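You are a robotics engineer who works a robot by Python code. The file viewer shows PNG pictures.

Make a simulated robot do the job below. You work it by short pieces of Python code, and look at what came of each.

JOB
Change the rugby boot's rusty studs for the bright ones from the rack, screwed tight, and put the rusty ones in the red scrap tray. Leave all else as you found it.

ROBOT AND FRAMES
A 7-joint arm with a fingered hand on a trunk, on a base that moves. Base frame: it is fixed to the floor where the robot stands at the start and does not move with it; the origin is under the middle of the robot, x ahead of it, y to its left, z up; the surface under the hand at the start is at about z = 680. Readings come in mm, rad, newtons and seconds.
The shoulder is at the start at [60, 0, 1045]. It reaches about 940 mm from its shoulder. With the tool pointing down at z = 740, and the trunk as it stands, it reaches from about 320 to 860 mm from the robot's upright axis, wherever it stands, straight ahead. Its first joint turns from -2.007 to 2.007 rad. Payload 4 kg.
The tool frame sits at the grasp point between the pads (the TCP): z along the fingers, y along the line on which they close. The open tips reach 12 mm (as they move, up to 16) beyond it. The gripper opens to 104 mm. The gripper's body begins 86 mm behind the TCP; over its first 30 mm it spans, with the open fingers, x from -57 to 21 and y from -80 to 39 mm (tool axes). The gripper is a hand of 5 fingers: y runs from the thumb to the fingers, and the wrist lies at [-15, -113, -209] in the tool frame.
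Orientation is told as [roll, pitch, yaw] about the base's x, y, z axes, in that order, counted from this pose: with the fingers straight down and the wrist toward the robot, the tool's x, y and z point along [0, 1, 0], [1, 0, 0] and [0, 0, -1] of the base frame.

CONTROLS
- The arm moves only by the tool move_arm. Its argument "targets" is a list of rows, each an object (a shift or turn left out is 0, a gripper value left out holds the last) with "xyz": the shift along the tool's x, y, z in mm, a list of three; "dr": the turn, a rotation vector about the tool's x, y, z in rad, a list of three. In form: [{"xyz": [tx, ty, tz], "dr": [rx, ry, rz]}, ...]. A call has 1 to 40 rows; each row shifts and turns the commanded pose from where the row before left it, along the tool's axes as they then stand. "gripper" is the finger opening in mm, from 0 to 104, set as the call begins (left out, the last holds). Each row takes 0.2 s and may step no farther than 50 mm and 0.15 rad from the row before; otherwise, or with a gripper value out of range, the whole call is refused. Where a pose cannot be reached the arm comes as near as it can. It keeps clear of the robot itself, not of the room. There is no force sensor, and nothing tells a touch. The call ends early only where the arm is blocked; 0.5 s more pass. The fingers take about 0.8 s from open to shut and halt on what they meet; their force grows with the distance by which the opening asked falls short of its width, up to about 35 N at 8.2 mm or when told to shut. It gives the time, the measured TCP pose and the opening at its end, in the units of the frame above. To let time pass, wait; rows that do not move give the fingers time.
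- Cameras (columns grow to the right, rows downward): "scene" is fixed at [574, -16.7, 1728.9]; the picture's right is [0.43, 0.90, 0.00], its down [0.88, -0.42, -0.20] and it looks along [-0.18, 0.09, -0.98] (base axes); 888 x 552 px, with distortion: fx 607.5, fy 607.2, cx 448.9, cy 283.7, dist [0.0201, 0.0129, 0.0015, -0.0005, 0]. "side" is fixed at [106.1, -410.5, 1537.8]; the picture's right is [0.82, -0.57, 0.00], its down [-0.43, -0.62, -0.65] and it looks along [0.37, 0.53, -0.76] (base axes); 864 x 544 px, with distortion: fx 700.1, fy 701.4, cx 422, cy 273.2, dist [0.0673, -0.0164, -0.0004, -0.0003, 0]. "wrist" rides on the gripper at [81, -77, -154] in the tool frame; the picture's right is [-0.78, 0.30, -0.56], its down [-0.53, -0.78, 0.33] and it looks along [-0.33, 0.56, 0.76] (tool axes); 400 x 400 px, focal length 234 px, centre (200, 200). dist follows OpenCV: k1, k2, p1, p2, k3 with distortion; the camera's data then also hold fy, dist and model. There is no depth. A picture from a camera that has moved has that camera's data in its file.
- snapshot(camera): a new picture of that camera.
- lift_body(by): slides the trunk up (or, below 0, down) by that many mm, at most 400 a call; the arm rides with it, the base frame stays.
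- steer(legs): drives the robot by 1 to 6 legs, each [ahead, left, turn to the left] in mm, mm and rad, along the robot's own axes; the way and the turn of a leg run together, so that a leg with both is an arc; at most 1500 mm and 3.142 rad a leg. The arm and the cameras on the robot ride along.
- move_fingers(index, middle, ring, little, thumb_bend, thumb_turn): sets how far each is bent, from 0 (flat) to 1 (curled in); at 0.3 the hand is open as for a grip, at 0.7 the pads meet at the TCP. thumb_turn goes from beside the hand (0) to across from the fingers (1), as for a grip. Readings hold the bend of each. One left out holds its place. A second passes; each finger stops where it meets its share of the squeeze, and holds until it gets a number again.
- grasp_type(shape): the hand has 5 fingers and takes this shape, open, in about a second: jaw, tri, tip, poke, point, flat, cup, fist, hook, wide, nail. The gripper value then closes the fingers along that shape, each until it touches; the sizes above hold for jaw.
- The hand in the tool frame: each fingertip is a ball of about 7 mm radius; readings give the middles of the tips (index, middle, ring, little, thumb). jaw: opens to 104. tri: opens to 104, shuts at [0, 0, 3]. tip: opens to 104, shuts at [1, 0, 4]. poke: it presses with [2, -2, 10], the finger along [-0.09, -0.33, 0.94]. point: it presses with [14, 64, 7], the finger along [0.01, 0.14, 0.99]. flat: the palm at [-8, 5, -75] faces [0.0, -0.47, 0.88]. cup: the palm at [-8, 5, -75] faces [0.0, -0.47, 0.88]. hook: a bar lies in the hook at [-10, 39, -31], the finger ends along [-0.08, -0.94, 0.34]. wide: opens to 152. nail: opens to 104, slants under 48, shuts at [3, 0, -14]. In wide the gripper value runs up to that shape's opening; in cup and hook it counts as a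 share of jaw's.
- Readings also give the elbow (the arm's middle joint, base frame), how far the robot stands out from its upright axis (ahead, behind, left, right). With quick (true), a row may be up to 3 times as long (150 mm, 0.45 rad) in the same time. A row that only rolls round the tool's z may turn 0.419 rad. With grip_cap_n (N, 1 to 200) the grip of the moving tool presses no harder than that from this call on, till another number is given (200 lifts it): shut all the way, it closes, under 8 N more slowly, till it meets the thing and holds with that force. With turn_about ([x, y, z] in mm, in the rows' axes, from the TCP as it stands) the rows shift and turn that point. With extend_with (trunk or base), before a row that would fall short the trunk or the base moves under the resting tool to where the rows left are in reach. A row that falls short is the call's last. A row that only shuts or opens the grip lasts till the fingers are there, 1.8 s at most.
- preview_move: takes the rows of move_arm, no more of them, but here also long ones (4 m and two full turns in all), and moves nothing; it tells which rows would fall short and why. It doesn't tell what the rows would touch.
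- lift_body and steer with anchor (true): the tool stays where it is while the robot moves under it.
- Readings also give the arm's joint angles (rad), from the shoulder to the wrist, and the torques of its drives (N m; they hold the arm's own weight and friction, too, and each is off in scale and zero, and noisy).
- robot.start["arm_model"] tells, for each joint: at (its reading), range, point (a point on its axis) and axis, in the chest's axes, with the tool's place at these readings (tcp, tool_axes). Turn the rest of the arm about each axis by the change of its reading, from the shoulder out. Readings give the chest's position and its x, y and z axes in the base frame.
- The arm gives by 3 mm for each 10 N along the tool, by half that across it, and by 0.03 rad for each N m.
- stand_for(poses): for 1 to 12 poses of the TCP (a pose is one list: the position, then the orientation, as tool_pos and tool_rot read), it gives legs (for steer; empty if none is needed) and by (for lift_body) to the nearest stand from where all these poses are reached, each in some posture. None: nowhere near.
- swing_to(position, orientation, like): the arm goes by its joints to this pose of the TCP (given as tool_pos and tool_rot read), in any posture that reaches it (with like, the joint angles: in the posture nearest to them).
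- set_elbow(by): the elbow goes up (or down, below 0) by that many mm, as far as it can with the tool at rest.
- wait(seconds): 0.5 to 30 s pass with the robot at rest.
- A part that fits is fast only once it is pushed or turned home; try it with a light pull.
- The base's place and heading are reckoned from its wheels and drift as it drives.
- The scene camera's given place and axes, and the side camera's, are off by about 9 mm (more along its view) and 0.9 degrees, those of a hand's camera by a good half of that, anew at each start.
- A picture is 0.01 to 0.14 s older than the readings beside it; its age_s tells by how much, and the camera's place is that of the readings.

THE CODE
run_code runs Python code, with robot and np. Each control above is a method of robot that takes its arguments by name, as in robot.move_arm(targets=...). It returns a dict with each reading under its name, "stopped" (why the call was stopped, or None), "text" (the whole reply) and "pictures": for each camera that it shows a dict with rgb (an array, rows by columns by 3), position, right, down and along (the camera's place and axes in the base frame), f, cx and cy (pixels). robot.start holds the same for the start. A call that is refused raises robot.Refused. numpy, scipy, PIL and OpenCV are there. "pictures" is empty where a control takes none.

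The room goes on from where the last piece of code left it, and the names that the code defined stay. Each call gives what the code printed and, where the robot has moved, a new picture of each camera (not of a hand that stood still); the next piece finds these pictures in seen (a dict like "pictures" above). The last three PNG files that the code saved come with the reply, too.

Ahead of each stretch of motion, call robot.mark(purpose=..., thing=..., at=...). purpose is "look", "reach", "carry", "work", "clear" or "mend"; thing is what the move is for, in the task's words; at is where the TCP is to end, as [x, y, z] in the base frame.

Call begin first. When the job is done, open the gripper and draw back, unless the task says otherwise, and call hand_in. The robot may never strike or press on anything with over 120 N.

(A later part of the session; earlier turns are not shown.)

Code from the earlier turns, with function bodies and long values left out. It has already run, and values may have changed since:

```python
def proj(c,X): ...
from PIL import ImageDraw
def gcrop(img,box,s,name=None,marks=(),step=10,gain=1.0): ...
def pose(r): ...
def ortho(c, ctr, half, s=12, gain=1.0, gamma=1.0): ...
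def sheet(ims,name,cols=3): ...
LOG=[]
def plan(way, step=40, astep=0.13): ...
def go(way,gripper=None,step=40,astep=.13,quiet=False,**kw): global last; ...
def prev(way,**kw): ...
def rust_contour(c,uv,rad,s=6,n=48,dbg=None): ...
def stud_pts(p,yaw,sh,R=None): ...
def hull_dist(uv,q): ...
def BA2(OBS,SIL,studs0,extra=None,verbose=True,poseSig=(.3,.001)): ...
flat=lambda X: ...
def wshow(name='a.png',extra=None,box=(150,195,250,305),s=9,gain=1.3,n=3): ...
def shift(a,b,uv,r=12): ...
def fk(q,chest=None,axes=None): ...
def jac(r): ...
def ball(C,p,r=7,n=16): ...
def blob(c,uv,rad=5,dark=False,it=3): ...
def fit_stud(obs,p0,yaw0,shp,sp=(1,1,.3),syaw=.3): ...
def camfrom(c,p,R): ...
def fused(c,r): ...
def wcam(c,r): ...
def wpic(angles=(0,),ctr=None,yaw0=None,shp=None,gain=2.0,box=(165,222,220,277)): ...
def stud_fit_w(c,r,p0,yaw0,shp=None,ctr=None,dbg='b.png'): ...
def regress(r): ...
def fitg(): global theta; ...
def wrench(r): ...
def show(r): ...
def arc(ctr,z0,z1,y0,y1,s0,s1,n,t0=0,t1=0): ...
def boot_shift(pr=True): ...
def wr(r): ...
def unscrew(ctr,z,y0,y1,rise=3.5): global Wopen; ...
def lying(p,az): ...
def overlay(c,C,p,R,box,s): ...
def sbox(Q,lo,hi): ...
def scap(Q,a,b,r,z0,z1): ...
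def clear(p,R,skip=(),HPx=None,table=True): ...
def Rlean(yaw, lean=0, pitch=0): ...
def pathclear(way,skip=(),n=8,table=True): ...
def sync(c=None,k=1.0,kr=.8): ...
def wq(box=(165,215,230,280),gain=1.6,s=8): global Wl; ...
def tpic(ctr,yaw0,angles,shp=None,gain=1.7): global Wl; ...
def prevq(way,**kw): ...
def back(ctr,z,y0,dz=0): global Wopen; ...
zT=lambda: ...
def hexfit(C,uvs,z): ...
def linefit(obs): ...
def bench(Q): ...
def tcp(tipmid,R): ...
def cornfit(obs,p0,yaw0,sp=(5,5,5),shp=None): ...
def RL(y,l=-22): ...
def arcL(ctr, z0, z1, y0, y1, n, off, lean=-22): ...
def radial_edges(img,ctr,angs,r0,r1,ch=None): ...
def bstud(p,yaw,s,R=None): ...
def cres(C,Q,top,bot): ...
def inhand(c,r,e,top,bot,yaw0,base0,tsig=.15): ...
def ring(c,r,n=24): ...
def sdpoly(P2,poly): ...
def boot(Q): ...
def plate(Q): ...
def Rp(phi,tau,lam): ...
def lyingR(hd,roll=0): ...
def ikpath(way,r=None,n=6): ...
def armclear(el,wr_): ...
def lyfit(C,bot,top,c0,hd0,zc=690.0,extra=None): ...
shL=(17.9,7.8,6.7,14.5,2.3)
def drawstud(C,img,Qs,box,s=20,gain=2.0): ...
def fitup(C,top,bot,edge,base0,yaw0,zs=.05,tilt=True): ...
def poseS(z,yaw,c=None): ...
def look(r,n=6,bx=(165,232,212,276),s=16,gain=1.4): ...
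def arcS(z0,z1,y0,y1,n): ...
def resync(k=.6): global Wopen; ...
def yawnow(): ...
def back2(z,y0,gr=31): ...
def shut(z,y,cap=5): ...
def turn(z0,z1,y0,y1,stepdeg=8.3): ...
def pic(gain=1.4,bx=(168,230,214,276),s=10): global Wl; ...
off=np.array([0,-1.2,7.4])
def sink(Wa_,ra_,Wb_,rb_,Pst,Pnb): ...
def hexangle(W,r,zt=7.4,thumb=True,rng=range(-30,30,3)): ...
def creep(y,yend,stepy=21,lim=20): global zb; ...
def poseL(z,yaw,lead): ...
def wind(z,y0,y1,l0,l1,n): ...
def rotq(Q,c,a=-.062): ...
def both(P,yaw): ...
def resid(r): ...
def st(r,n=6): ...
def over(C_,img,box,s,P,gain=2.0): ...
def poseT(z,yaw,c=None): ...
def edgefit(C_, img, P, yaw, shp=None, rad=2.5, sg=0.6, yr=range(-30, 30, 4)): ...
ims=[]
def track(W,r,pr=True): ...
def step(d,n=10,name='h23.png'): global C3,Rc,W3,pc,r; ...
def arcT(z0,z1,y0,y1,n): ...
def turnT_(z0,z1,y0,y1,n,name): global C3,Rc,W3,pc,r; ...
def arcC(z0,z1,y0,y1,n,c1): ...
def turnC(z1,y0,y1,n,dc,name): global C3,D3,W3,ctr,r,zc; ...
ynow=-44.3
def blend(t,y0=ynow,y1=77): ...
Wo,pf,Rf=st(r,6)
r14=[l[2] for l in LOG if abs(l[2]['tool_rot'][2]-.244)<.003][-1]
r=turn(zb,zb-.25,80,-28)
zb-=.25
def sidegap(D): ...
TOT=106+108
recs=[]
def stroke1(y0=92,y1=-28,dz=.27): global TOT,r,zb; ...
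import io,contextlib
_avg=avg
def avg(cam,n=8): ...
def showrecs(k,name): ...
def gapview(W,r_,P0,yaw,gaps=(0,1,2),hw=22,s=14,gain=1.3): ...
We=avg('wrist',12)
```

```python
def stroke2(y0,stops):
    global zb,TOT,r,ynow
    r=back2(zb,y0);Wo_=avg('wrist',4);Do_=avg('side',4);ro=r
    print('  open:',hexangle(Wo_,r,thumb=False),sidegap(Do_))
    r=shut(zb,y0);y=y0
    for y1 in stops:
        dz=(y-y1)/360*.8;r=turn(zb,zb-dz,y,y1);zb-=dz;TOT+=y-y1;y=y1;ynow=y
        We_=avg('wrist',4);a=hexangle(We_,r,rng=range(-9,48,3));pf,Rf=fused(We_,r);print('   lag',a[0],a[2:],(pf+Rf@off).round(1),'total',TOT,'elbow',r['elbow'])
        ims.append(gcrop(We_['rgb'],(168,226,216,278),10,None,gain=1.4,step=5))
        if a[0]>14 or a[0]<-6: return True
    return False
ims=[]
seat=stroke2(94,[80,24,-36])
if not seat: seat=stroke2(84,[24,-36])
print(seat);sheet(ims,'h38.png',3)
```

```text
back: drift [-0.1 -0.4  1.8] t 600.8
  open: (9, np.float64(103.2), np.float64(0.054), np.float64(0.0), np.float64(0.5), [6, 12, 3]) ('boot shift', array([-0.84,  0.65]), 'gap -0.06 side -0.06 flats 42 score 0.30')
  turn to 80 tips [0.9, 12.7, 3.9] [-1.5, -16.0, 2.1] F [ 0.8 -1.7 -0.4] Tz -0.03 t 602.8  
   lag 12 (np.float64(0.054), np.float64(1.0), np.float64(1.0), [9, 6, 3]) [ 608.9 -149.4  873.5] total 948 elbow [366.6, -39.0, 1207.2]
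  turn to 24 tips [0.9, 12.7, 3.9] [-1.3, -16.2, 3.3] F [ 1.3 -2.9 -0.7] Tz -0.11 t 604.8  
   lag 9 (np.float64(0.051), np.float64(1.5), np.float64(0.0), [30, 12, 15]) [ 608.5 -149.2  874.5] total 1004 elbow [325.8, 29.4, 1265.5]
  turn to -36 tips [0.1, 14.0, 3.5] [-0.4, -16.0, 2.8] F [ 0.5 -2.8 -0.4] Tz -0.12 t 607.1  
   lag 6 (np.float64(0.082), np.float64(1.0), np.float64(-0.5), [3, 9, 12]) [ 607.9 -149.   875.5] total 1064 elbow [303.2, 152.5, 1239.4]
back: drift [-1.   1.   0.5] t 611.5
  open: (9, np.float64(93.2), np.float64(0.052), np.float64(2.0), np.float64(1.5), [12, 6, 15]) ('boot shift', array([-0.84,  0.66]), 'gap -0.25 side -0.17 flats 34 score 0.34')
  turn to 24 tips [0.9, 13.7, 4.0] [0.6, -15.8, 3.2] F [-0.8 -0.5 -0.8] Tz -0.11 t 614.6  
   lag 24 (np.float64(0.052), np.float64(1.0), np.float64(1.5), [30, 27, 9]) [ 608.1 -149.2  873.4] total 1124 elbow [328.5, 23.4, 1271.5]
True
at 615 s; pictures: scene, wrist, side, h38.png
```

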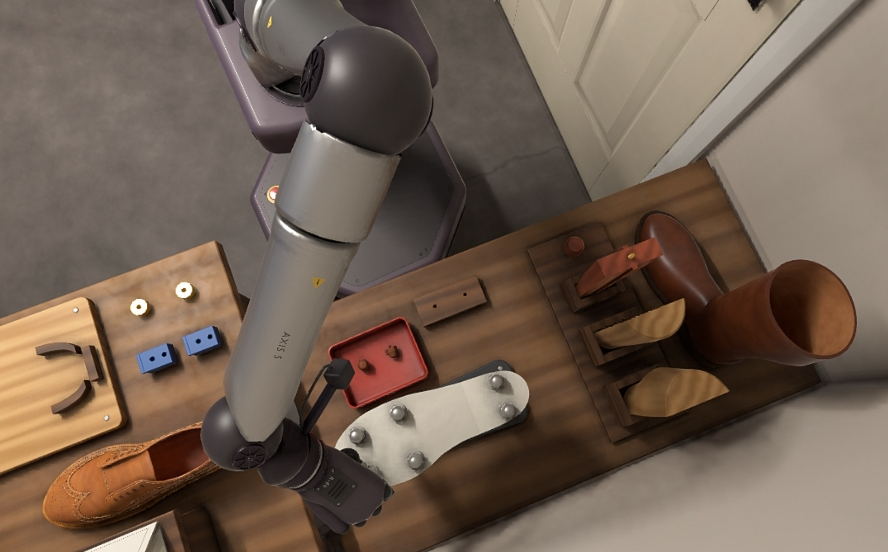

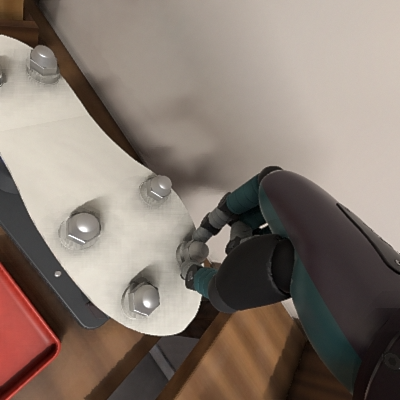

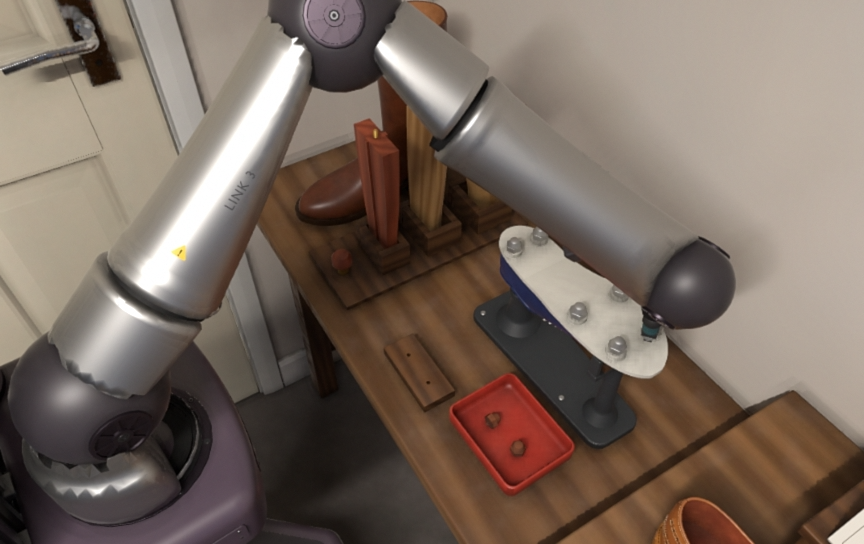

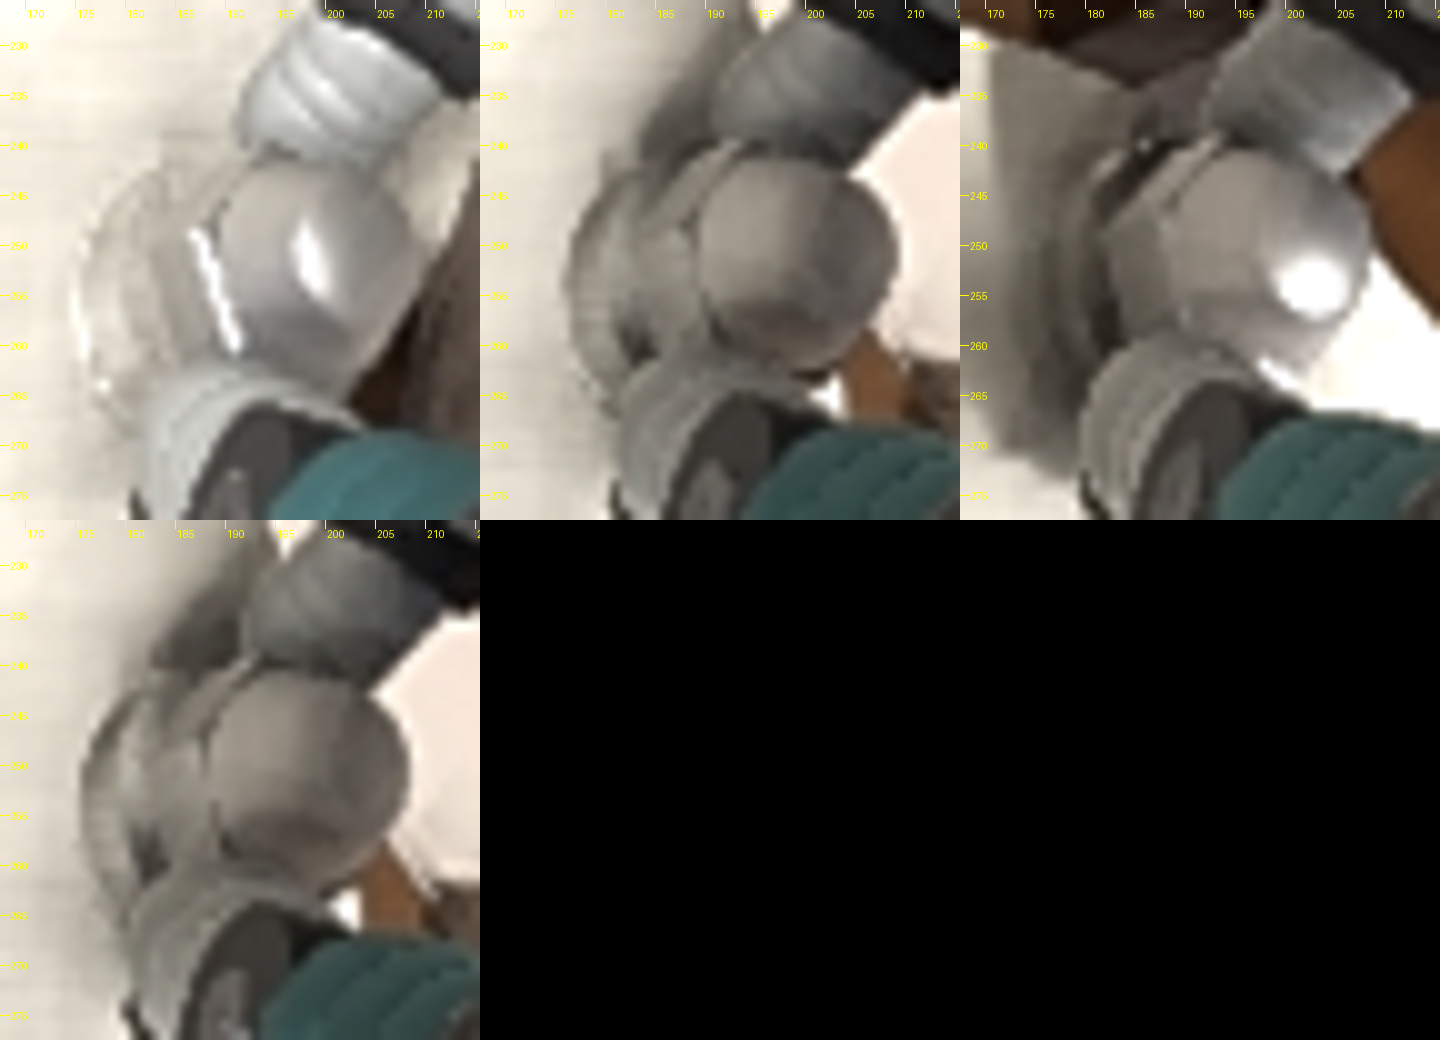

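```python
ref24=avg('wrist',8)
r=turn(zb,zb-.13,24,-36);zb-=.13;TOT+=60;ynow=-36
We_=avg('wrist',6);a=hexangle(We_,r,rng=range(-9,48,3));print(a,TOT)
ims=[gcrop(We_['rgb'],(168,226,216,278),12,None,gain=1.4,step=5)]
def stroke3(y0=84):
    global zb,TOT,r,ynow
    r=back2(zb,y0);Wo_=avg('wrist',4);Do_=avg('side',4)
    print('  open:',hexangle(Wo_,r,thumb=False),sidegap(Do_))
    r=shut(zb,y0);r=turn(zb,zb-.13,y0,24);zb-=.13;TOT+=y0-24;ynow=24
    ims.append(gcrop(avg('wrist',8)['rgb'],(168,226,216,278),12,None,gain=1.4,step=5))
if a[0]<=14:
    stroke3();ims.append(gcrop(ref24['rgb'],(168,226,216,278),12,None,gain=1.4,step=5))
sheet(ims,'h39.png',3);print(TOT)
```

```text
turn to -36 tips [0.7, 13.2, 3.4] [0.6, -15.8, 3.2] F [ 0.3  1.8 -0.4] Tz -0.11 t 616.7  
(6, np.float64(-30.0), np.float64(0.077), np.float64(0.0), np.float64(0.5), [9, 12, 3]) 1184
back: drift [0.7 0.2 2. ] t 621.1
  open: (9, np.float64(92.7), np.float64(0.043), np.float64(0.5), np.float64(1.0), [12, 15, 6]) ('boot shift', array([-0.63,  0.58]), 'gap -0.56 side -0.00 flats 36 score 0.33')
  turn to 24 tips [0.0, 14.1, 4.2] [-0.2, -15.0, 3.0] F [-0.7 -1.3  2.6] Tz -0.10 t 624.0  
1244
at 624 s; pictures: scene, wrist, side, h39.png
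```

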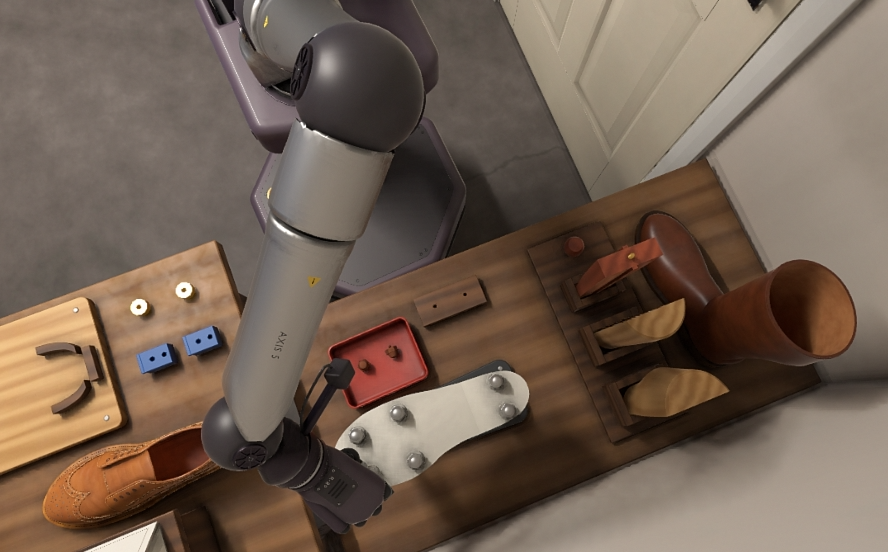

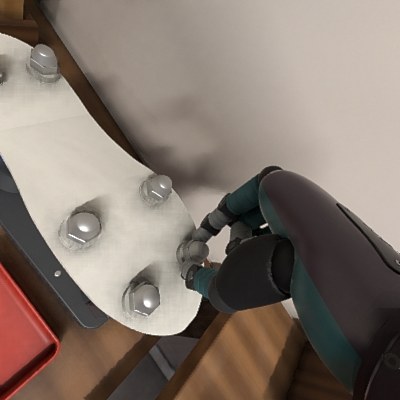

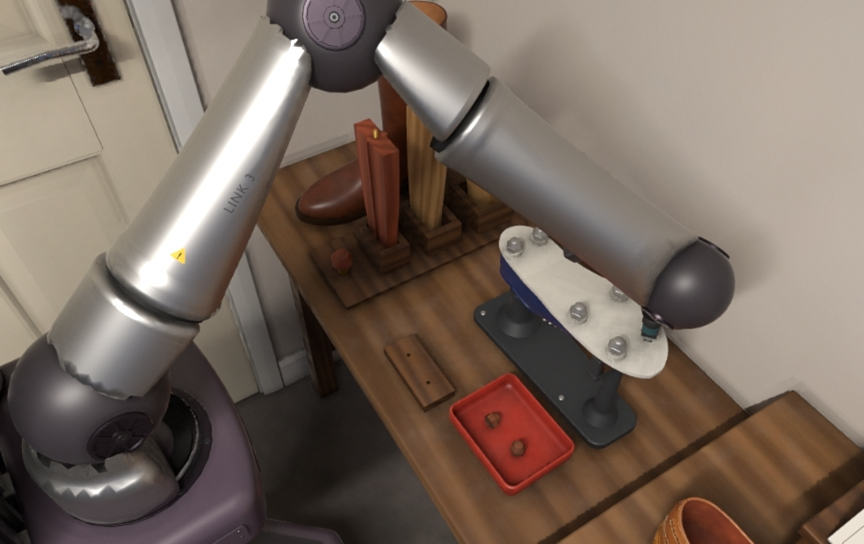

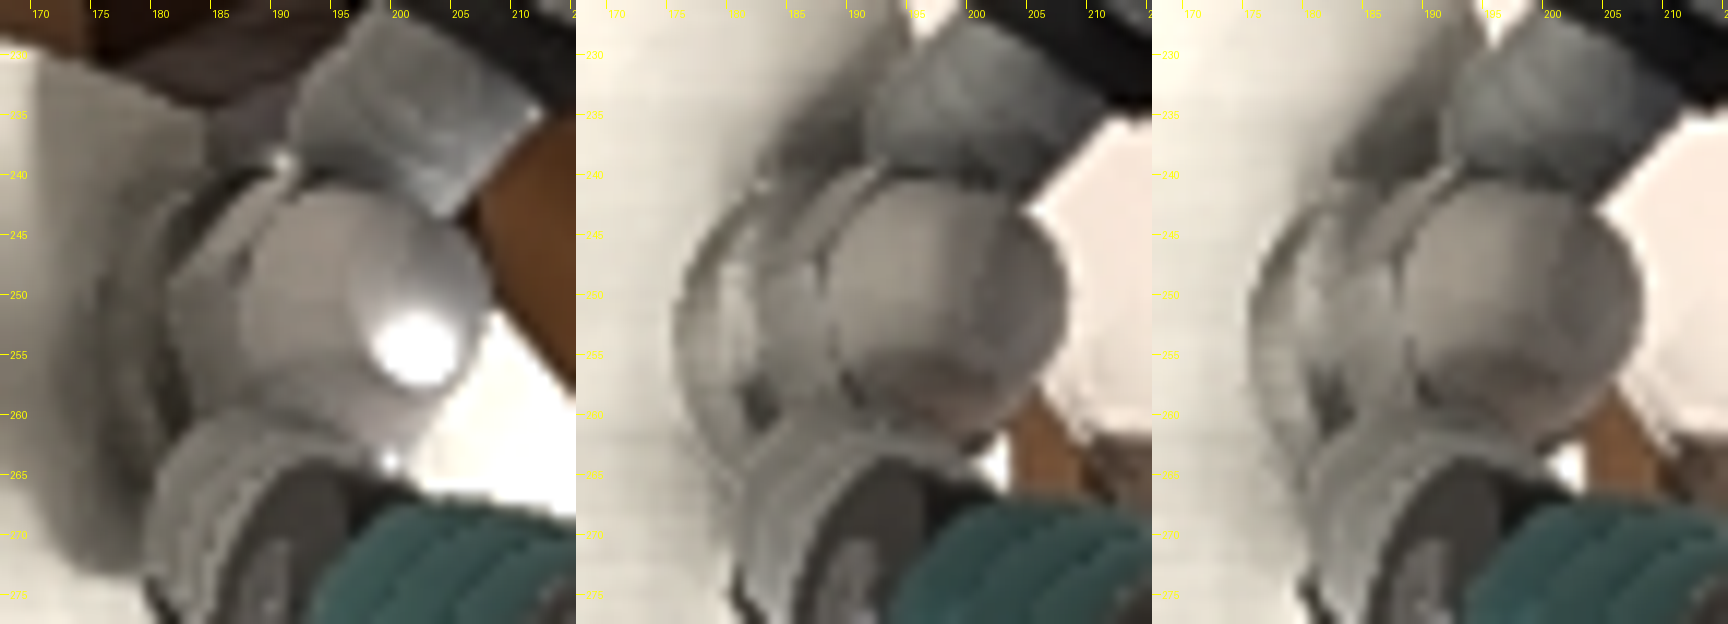

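```python
r=turn(zb,zb-.1,24,-36);zb-=.1;TOT+=60;ynow=-36
We_=avg('wrist',6);a=hexangle(We_,r,rng=range(-9,48,3));print(a,TOT,zb)
ims=[gcrop(We_['rgb'],(168,226,216,278),12,None,gain=1.4,step=5)]
if a[0]<=14:
    stroke3();ims.append(gcrop(ref24['rgb'],(168,226,216,278),12,None,gain=1.4,step=5))
sheet(ims,'h40.png',3);print(TOT)
```

```text
turn to -36 tips [1.4, 13.0, 3.9] [1.0, -16.2, 3.2] F [-0.4  3.3  3.5] Tz 0.09 t 626.7  
(6, np.float64(-29.9), np.float64(0.087), np.float64(0.0), np.float64(0.0), [9, 3, 12]) 1304 873.6477777777778
back: drift [ 0.6 -0.3 -0.2] t 632.1
  open: (9, np.float64(93.2), np.float64(0.063), np.float64(0.5), np.float64(0.5), [6, 12, 3]) ('boot shift', array([-0.84,  0.66]), 'gap -0.81 side -0.31 flats 34 score 0.31')
  turn to 24 tips [0.2, 14.3, 3.4] [-0.1, -14.5, 4.0] F [-1.6  0.2 -0.6] Tz -0.12 t 636.0  
1364
at 636 s; pictures: scene, wrist, side, h40.png
```

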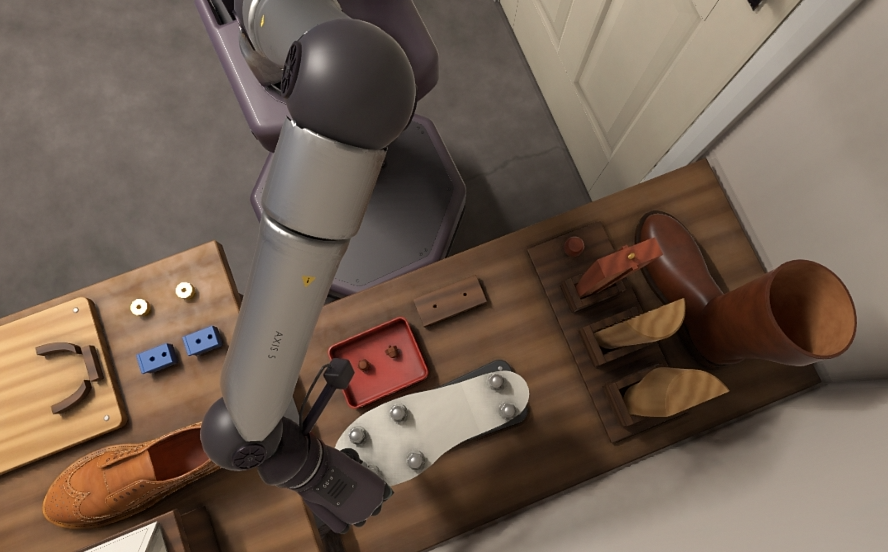

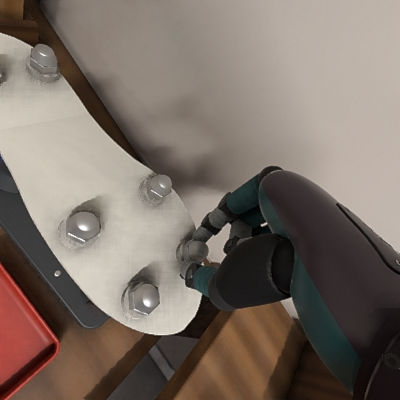

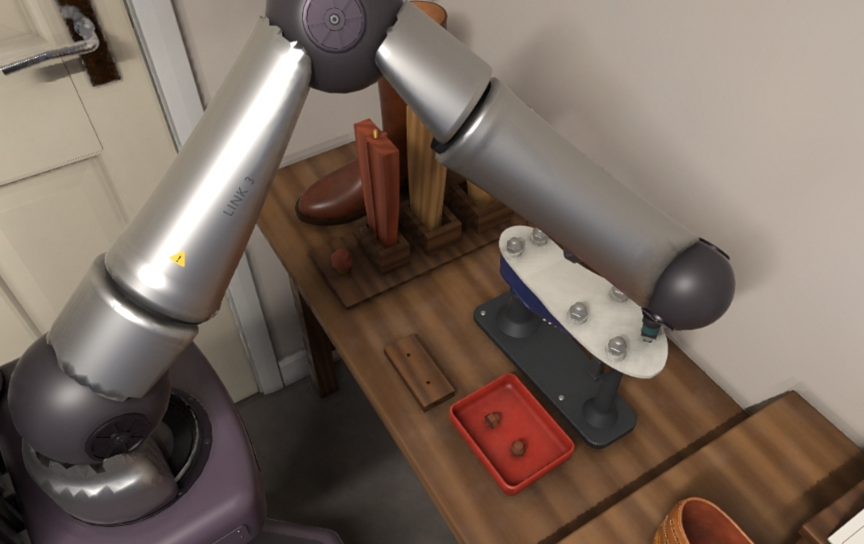

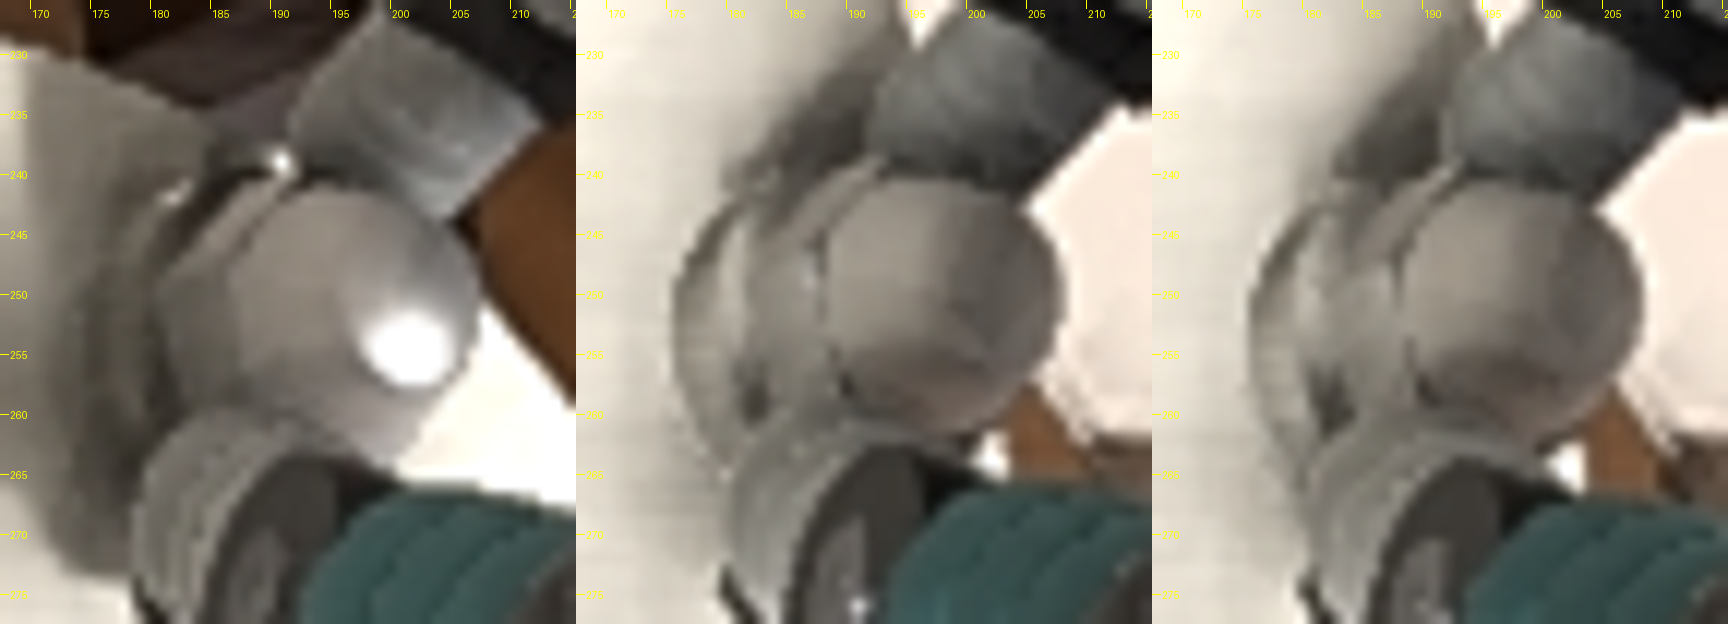

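```python
prev36=We_
r=turn(zb,zb-.1,24,-36);zb-=.1;TOT+=60;ynow=-36
We_=avg('wrist',8);a=hexangle(We_,r,rng=range(-9,48,3));print(a,TOT,zb)
sheet([gcrop(x['rgb'],(168,226,216,278),16,None,gain=1.5,step=5) for x in (prev36,We_)],'h41.png',2)
```

```text
turn to -36 tips [0.1, 14.4, 4.6] [-0.1, -14.5, 4.0] F [-0.2  2.7  1.4] Tz 0.05 t 638.6  
(9, np.float64(-27.1), np.float64(0.08), np.float64(0.5), np.float64(-0.5), [6, 12, 3]) 1424 873.4177777777778
at 639 s; pictures: scene, wrist, side, h41.png
```

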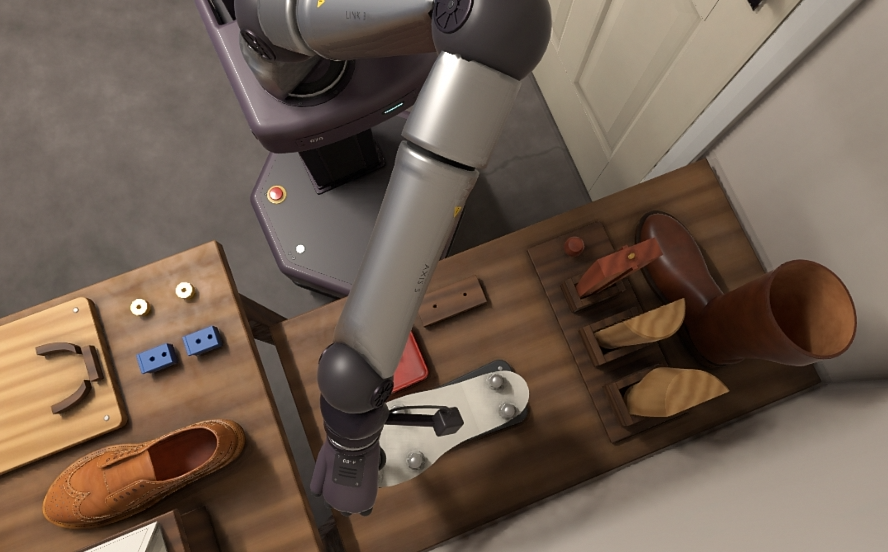

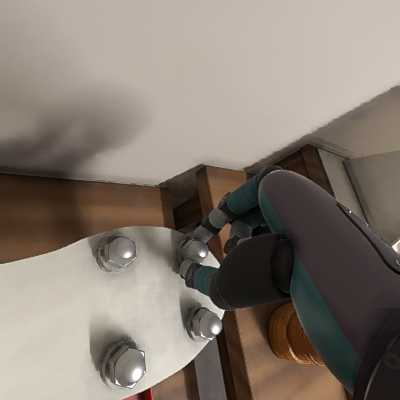

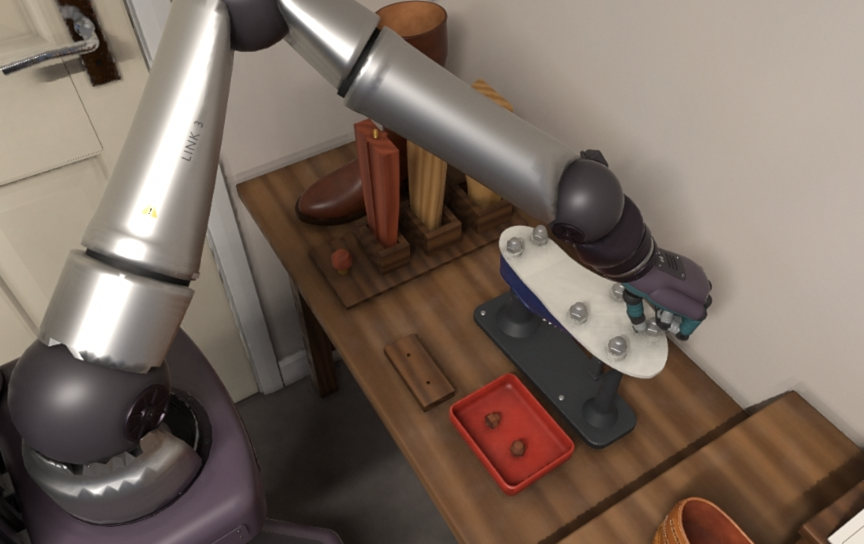

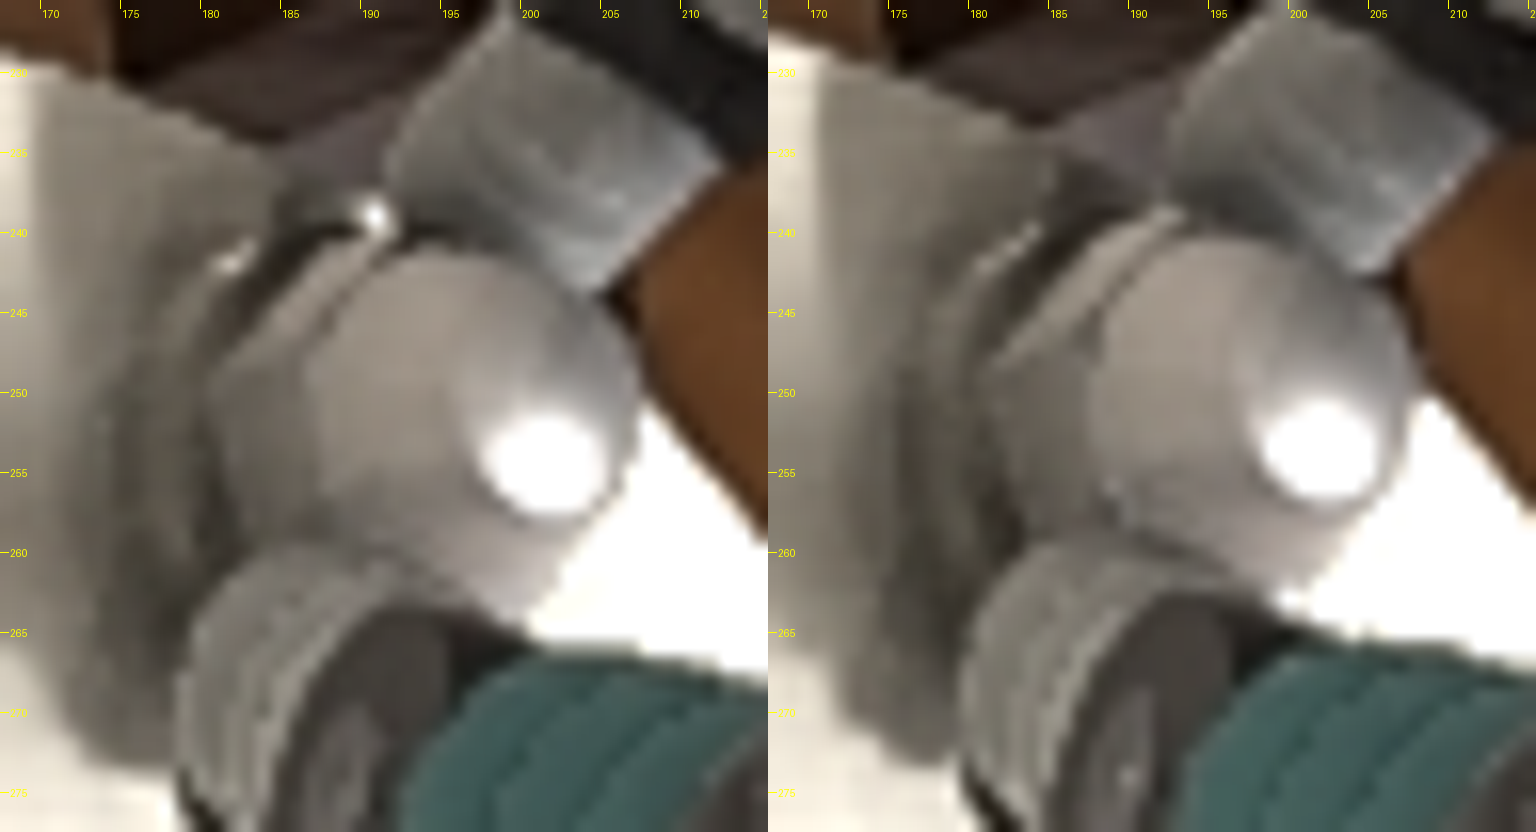

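```python
ims=[];zb=873.5
stroke3();ims.append(gcrop(ref24['rgb'],(168,226,216,278),12,None,gain=1.4,step=5))
sheet([i.resize((768,832)) for i in ims],'h42.png',2);print(TOT,zb)
```

```text
back: drift [0.3 0.2 0.5] t 644.1
  open: (12, np.float64(96.1), np.float64(0.047), np.float64(0.0), np.float64(0.0), [9, 6, 15]) ('boot shift', array([-0.76,  0.59]), 'gap -1.17 side -0.10 flats 37 score 0.33')
  turn to 24 tips [1.1, 14.0, 3.5] [-1.8, -14.6, 3.3] F [-1.8 -1.5 -0.4] Tz -0.09 t 647.7  
1484 873.37
at 648 s; pictures: scene, wrist, side, h42.png
```

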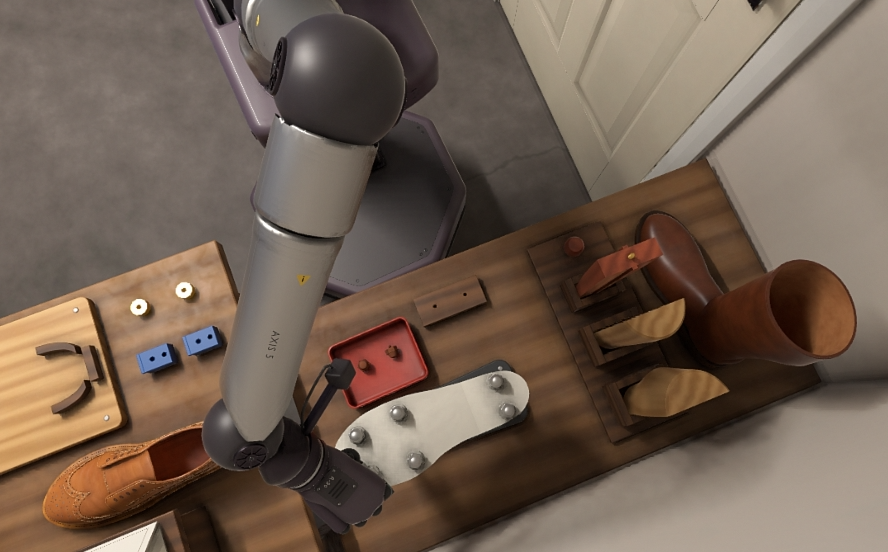

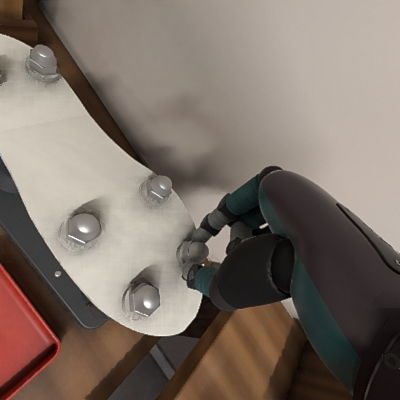

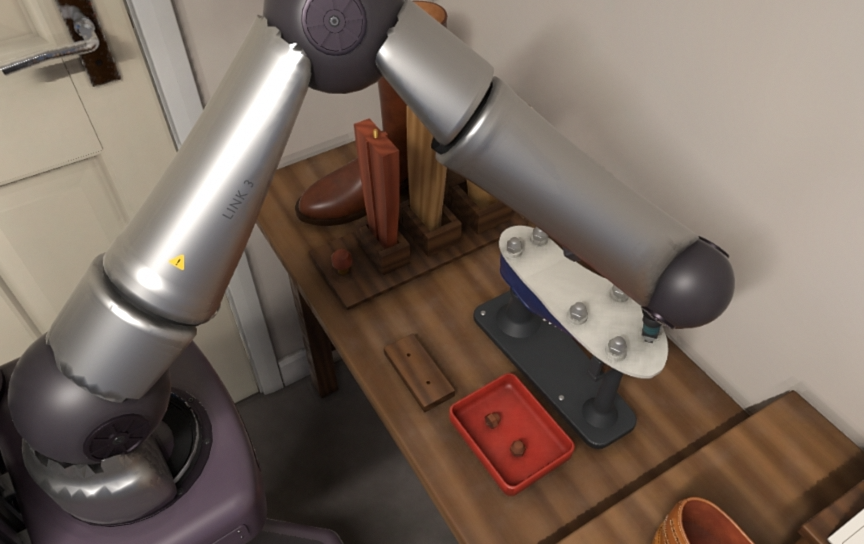

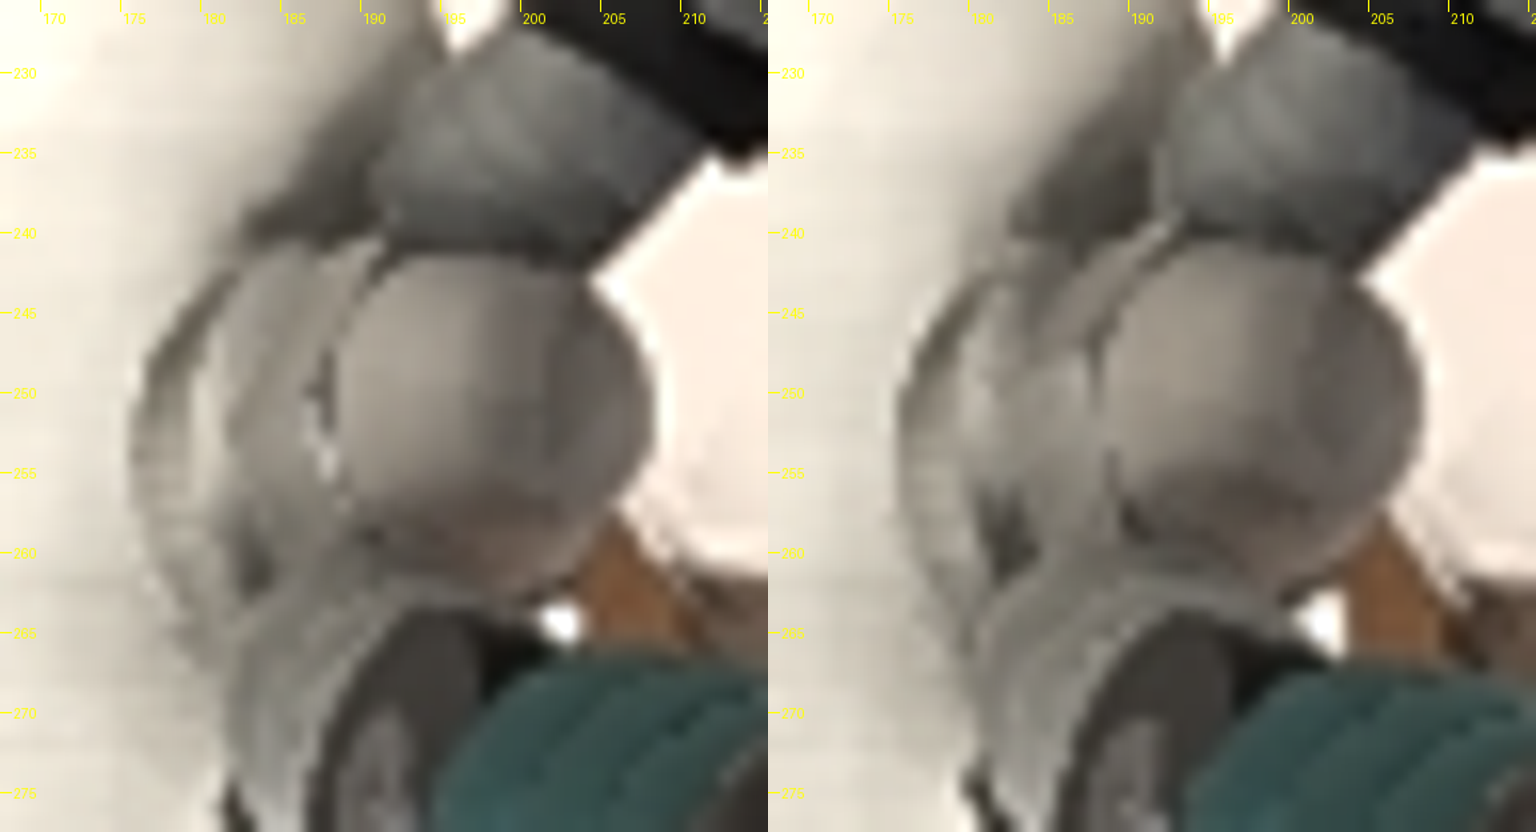

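```python
Wseat=avg('wrist',12);print(hexangle(Wseat,r,rng=range(0,45,3)))
pf,Rf=fused(Wseat,r);print(pf+Rf@off,edgefit(wcam(Wseat,r),Wseat['rgb'],np.array([608.6,-150.2,873.2]),45,rad=1.5,yr=range(-12,13,4)))
for p_,R_,q_ in LOG:
    if 455<q_['clock']<497:
        yw=np.degrees(np.arctan2(R_[1,1],R_[0,1]));F,Tz=wr(q_)
        print(q_['clock'],'yaw %.1f'%yw,'cmd base',(p_+R_@off).round(1),'meas',(pose(q_)[0]+pose(q_)[1]@off).round(1),'w',q_['gripper_width'],q_['fingertips'][0],q_['fingertips'][4],'F',F.round(1),'Tz %.2f'%Tz)
```

```text
(42, np.float64(65.9), np.float64(0.046), np.float64(-0.5), np.float64(1.5), [21, 27, 18])
[ 609.28 -149.32  873.78] (array([ 608.62, -149.96,   32.71]), np.float64(0.3121435751003519))
457.7 yaw -35.0 cmd base [568.5  54.3 855.8] meas [567.7  54.  857.1] w 31.1 [0.1, 21.8, 4.1] [-0.3, -23.6, 2.5] F [0.5 1.2 2.4] Tz 0.11
458.4 yaw -35.0 cmd base [568.5  54.3 855.8] meas [569.2  52.6 855.8] w 12.7 [1.0, 13.2, 5.3] [-0.2, -18.1, 3.1] F [ 0.5 -2.5  0.5] Tz -0.01
462.1 yaw -153.5 cmd base [568.5  54.3 855.5] meas [568.4  53.2 858. ] w 10.6 [1.3, 12.3, 5.0] [0.5, -16.8, 3.1] F [ 3.4 -1.2 -0.9] Tz -0.23
466.7 yaw -35.0 cmd base [568.5  54.3 855.5] meas [568.1  52.7 856.3] w 30.5 [0.4, 22.5, 3.5] [-0.4, -23.7, 2.4] F [ 0.7 -0.5  0.9] Tz 0.13
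467.4 yaw -35.0 cmd base [568.5  54.3 855.5] meas [567.9  52.9 856.8] w 11.4 [0.4, 13.7, 5.4] [0.5, -17.1, 3.0] F [ 0.  -2.6  0.2] Tz 0.01
468.9 yaw -68.0 cmd base [568.5  54.3 855.4] meas [568.3  53.7 856.4] w 12.4 [0.6, 12.3, 4.5] [-1.0, -15.8, 2.6] F [ 1.2 -2.7  2.2] Tz -0.12
470.1 yaw -89.0 cmd base [568.5  54.3 855.4] meas [568.7  53.6 856.7] w 13.2 [0.8, 12.9, 3.9] [-0.7, -15.0, 3.1] F [ 1.8 -1.9  1. ] Tz -0.16
471.2 yaw -110.0 cmd base [568.5  54.3 855.3] meas [567.1  54.4 857. ] w 13.2 [0.8, 12.9, 3.9] [-0.7, -15.0, 3.1] F [ 0.2 -2.1  2.4] Tz -0.19
472.3 yaw -131.0 cmd base [568.5  54.3 855.3] meas [567.8  54.7 857.4] w 13.2 [0.8, 12.9, 3.9] [-0.7, -15.0, 3.1] F [ 1.2 -2.4 -0.6] Tz -0.22
473.4 yaw -152.0 cmd base [568.5  54.3 855.2] meas [568.9  55.7 858.2] w 12.2 [0.9, 12.2, 5.2] [0.7, -15.5, 3.2] F [ 2.5 -0.5 -1.6] Tz -0.28
477.9 yaw -35.0 cmd base [568.5  54.3 855.2] meas [569.4  54.7 856.3] w 29.4 [0.3, 23.1, 5.8] [0.2, -22.6, 3.4] F [0.2 0.4 1.8] Tz 0.04
478.7 yaw -35.0 cmd base [568.5  54.3 855.2] meas [570.3  53.4 856.2] w 14.6 [1.3, 14.7, 4.2] [-0.7, -16.7, 2.7] F [-0.3 -0.6  0.5] Tz 0.02
480.0 yaw -59.0 cmd base [568.5  54.3 855.2] meas [568.5  53.8 856.7] w 14.4 [1.5, 13.3, 3.5] [-0.8, -15.9, 3.1] F [-0.2  0.4  1.9] Tz -0.11
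481.2 yaw -83.0 cmd base [568.5  54.3 855.1] meas [568.5  53.3 857.2] w 14.6 [1.5, 13.3, 3.5] [0.6, -16.6, 3.4] F [ 0.4 -1.6  0.5] Tz -0.12
482.3 yaw -107.0 cmd base [568.5  54.3 855.1] meas [569.2  53.6 856.9] w 14.6 [1.5, 13.3, 3.5] [-0.1, -16.0, 3.4] F [ 2.  -0.2  2.8] Tz -0.19
483.4 yaw -131.0 cmd base [568.5  54.3 855. ] meas [569.2  53.5 856.8] w 14.6 [1.5, 13.3, 3.5] [-0.1, -16.0, 3.4] F [2.  0.7 0.7] Tz -0.25
484.4 yaw -153.0 cmd base [568.5  54.3 854.9] meas [568.4  54.5 856.6] w 14.7 [1.5, 13.3, 3.5] [-1.5, -15.9, 3.1] F [ 1.7  0.3 -0. ] Tz -0.31
487.9 yaw -70.0 cmd base [568.5  54.3 854.9] meas [567.9  55.3 857.6] w 30.3 [-0.4, 22.9, 3.3] [0.1, -23.1, 2.8] F [ 0.5 -0.5  1. ] Tz -0.03
488.6 yaw -70.0 cmd base [568.5  54.3 855.1] meas [567.3  54.4 855.6] w 15.1 [0.9, 15.7, 3.6] [0.4, -16.6, 2.9] F [ 0.1 -0.4  1.2] Tz 0.01
490.1 yaw -98.0 cmd base [568.5  54.3 855.1] meas [568.2  54.6 855.8] w 11.5 [1.3, 12.2, 3.8] [-3.2, -15.5, 2.7] F [0.3 1.3 3.4] Tz -0.27
491.3 yaw -111.0 cmd base [568.2  54.4 855.1] meas [569.6  54.5 855.5] w 10.2 [2.7, 11.0, 3.7] [-2.7, -14.2, 2.9] F [1.9 1.  3.4] Tz -0.33
492.6 yaw -120.0 cmd base [567.4  55.  855.1] meas [569.4  54.7 855.3] w 8.7 [0.4, 11.2, 4.1] [-1.2, -14.4, 3.1] F [-1.2  0.2  2.6] Tz -0.42
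493.7 yaw -131.0 cmd base [567.1  55.5 855.1] meas [569.8  54.2 855. ] w 7.1 [2.0, 10.6, 4.0] [-4.7, -14.0, 1.5] F [-6.8 -0.8  1.3] Tz -0.58
494.4 yaw -129.0 cmd base [568.5  54.3 855.1] meas [567.9  51.7 855.3] w 23.9 [1.2, 16.9, 4.1] [-5.0, -19.8, 1.9] F [-0.3 -1.2  0.1] Tz -0.05
495.8 yaw -120.0 cmd base [568.6  54.4 889.2] meas [569.   54.3 889.7] w 36.3 [0.6, 23.7, 4.5] [-0.2, -24.9, 1.5] F [-0.3 -1.6 -0.6] Tz -0.03
at 648 s; pictures: none, as the robot has not moved
```

```python
robot.mark(purpose='work',thing='tighten the bright toe stud',at=poseS(873,-10)[0].round().tolist())
zb=872.9
r=back2(zb,52)
Wt,pf,Rf=st(r,12);print(pf+Rf@off,hexangle(Wt,r,thumb=False))
Ct=wcam(Wt,r);xt,sc_=edgefit(Ct,Wt['rgb'],np.array([608.6,-150.2,873.2]),42,rad=1.5,yr=range(-20,21,4));print(xt,sc_,Rf.T@(np.r_[xt[:2],873.2]-pf))
for P in ([554.5,-146.5,873.5],[552.5,-84.6,873.5]): print(edgefit(Ct,Wt['rgb'],np.array(P),25,rad=2,yr=range(-8,9,4)))
sheet([gcrop(Wt['rgb'],(168,222,218,278),16,None,gain=1.2,step=5),drawstud(Ct,Wt['rgb'],[bstud(np.r_[xt[:2],873.2],np.radians(xt[2]),shL)],(168,222,218,278),16,1.2)],'h43.png',2)
```

```text
back: drift [-1.1  0.3  1. ] t 649.9
tipmid [ 607.97 -149.6   877.63] F base [-0.6 -0.5 -0.5] tips [0.3, 22.0, 4.2] [-0.8, -23.9, 3.8] w 30.1
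[ 607.61 -150.02  873.9 ] (-9, np.float64(42.9), np.float64(0.054), np.float64(0.0), np.float64(0.0), [-12, 0, -6])
[ 607.81 -150.36   44.51] 0.41890876499166685 [-0.37 -1.37  8.09]
(array([ 554.34, -146.78,   25.94]), np.float64(0.49863122031568163))
(array([551.76, -84.71,  25.8 ]), np.float64(0.42482670609260925))
at 650 s; pictures: scene, wrist, side, h43.png
```

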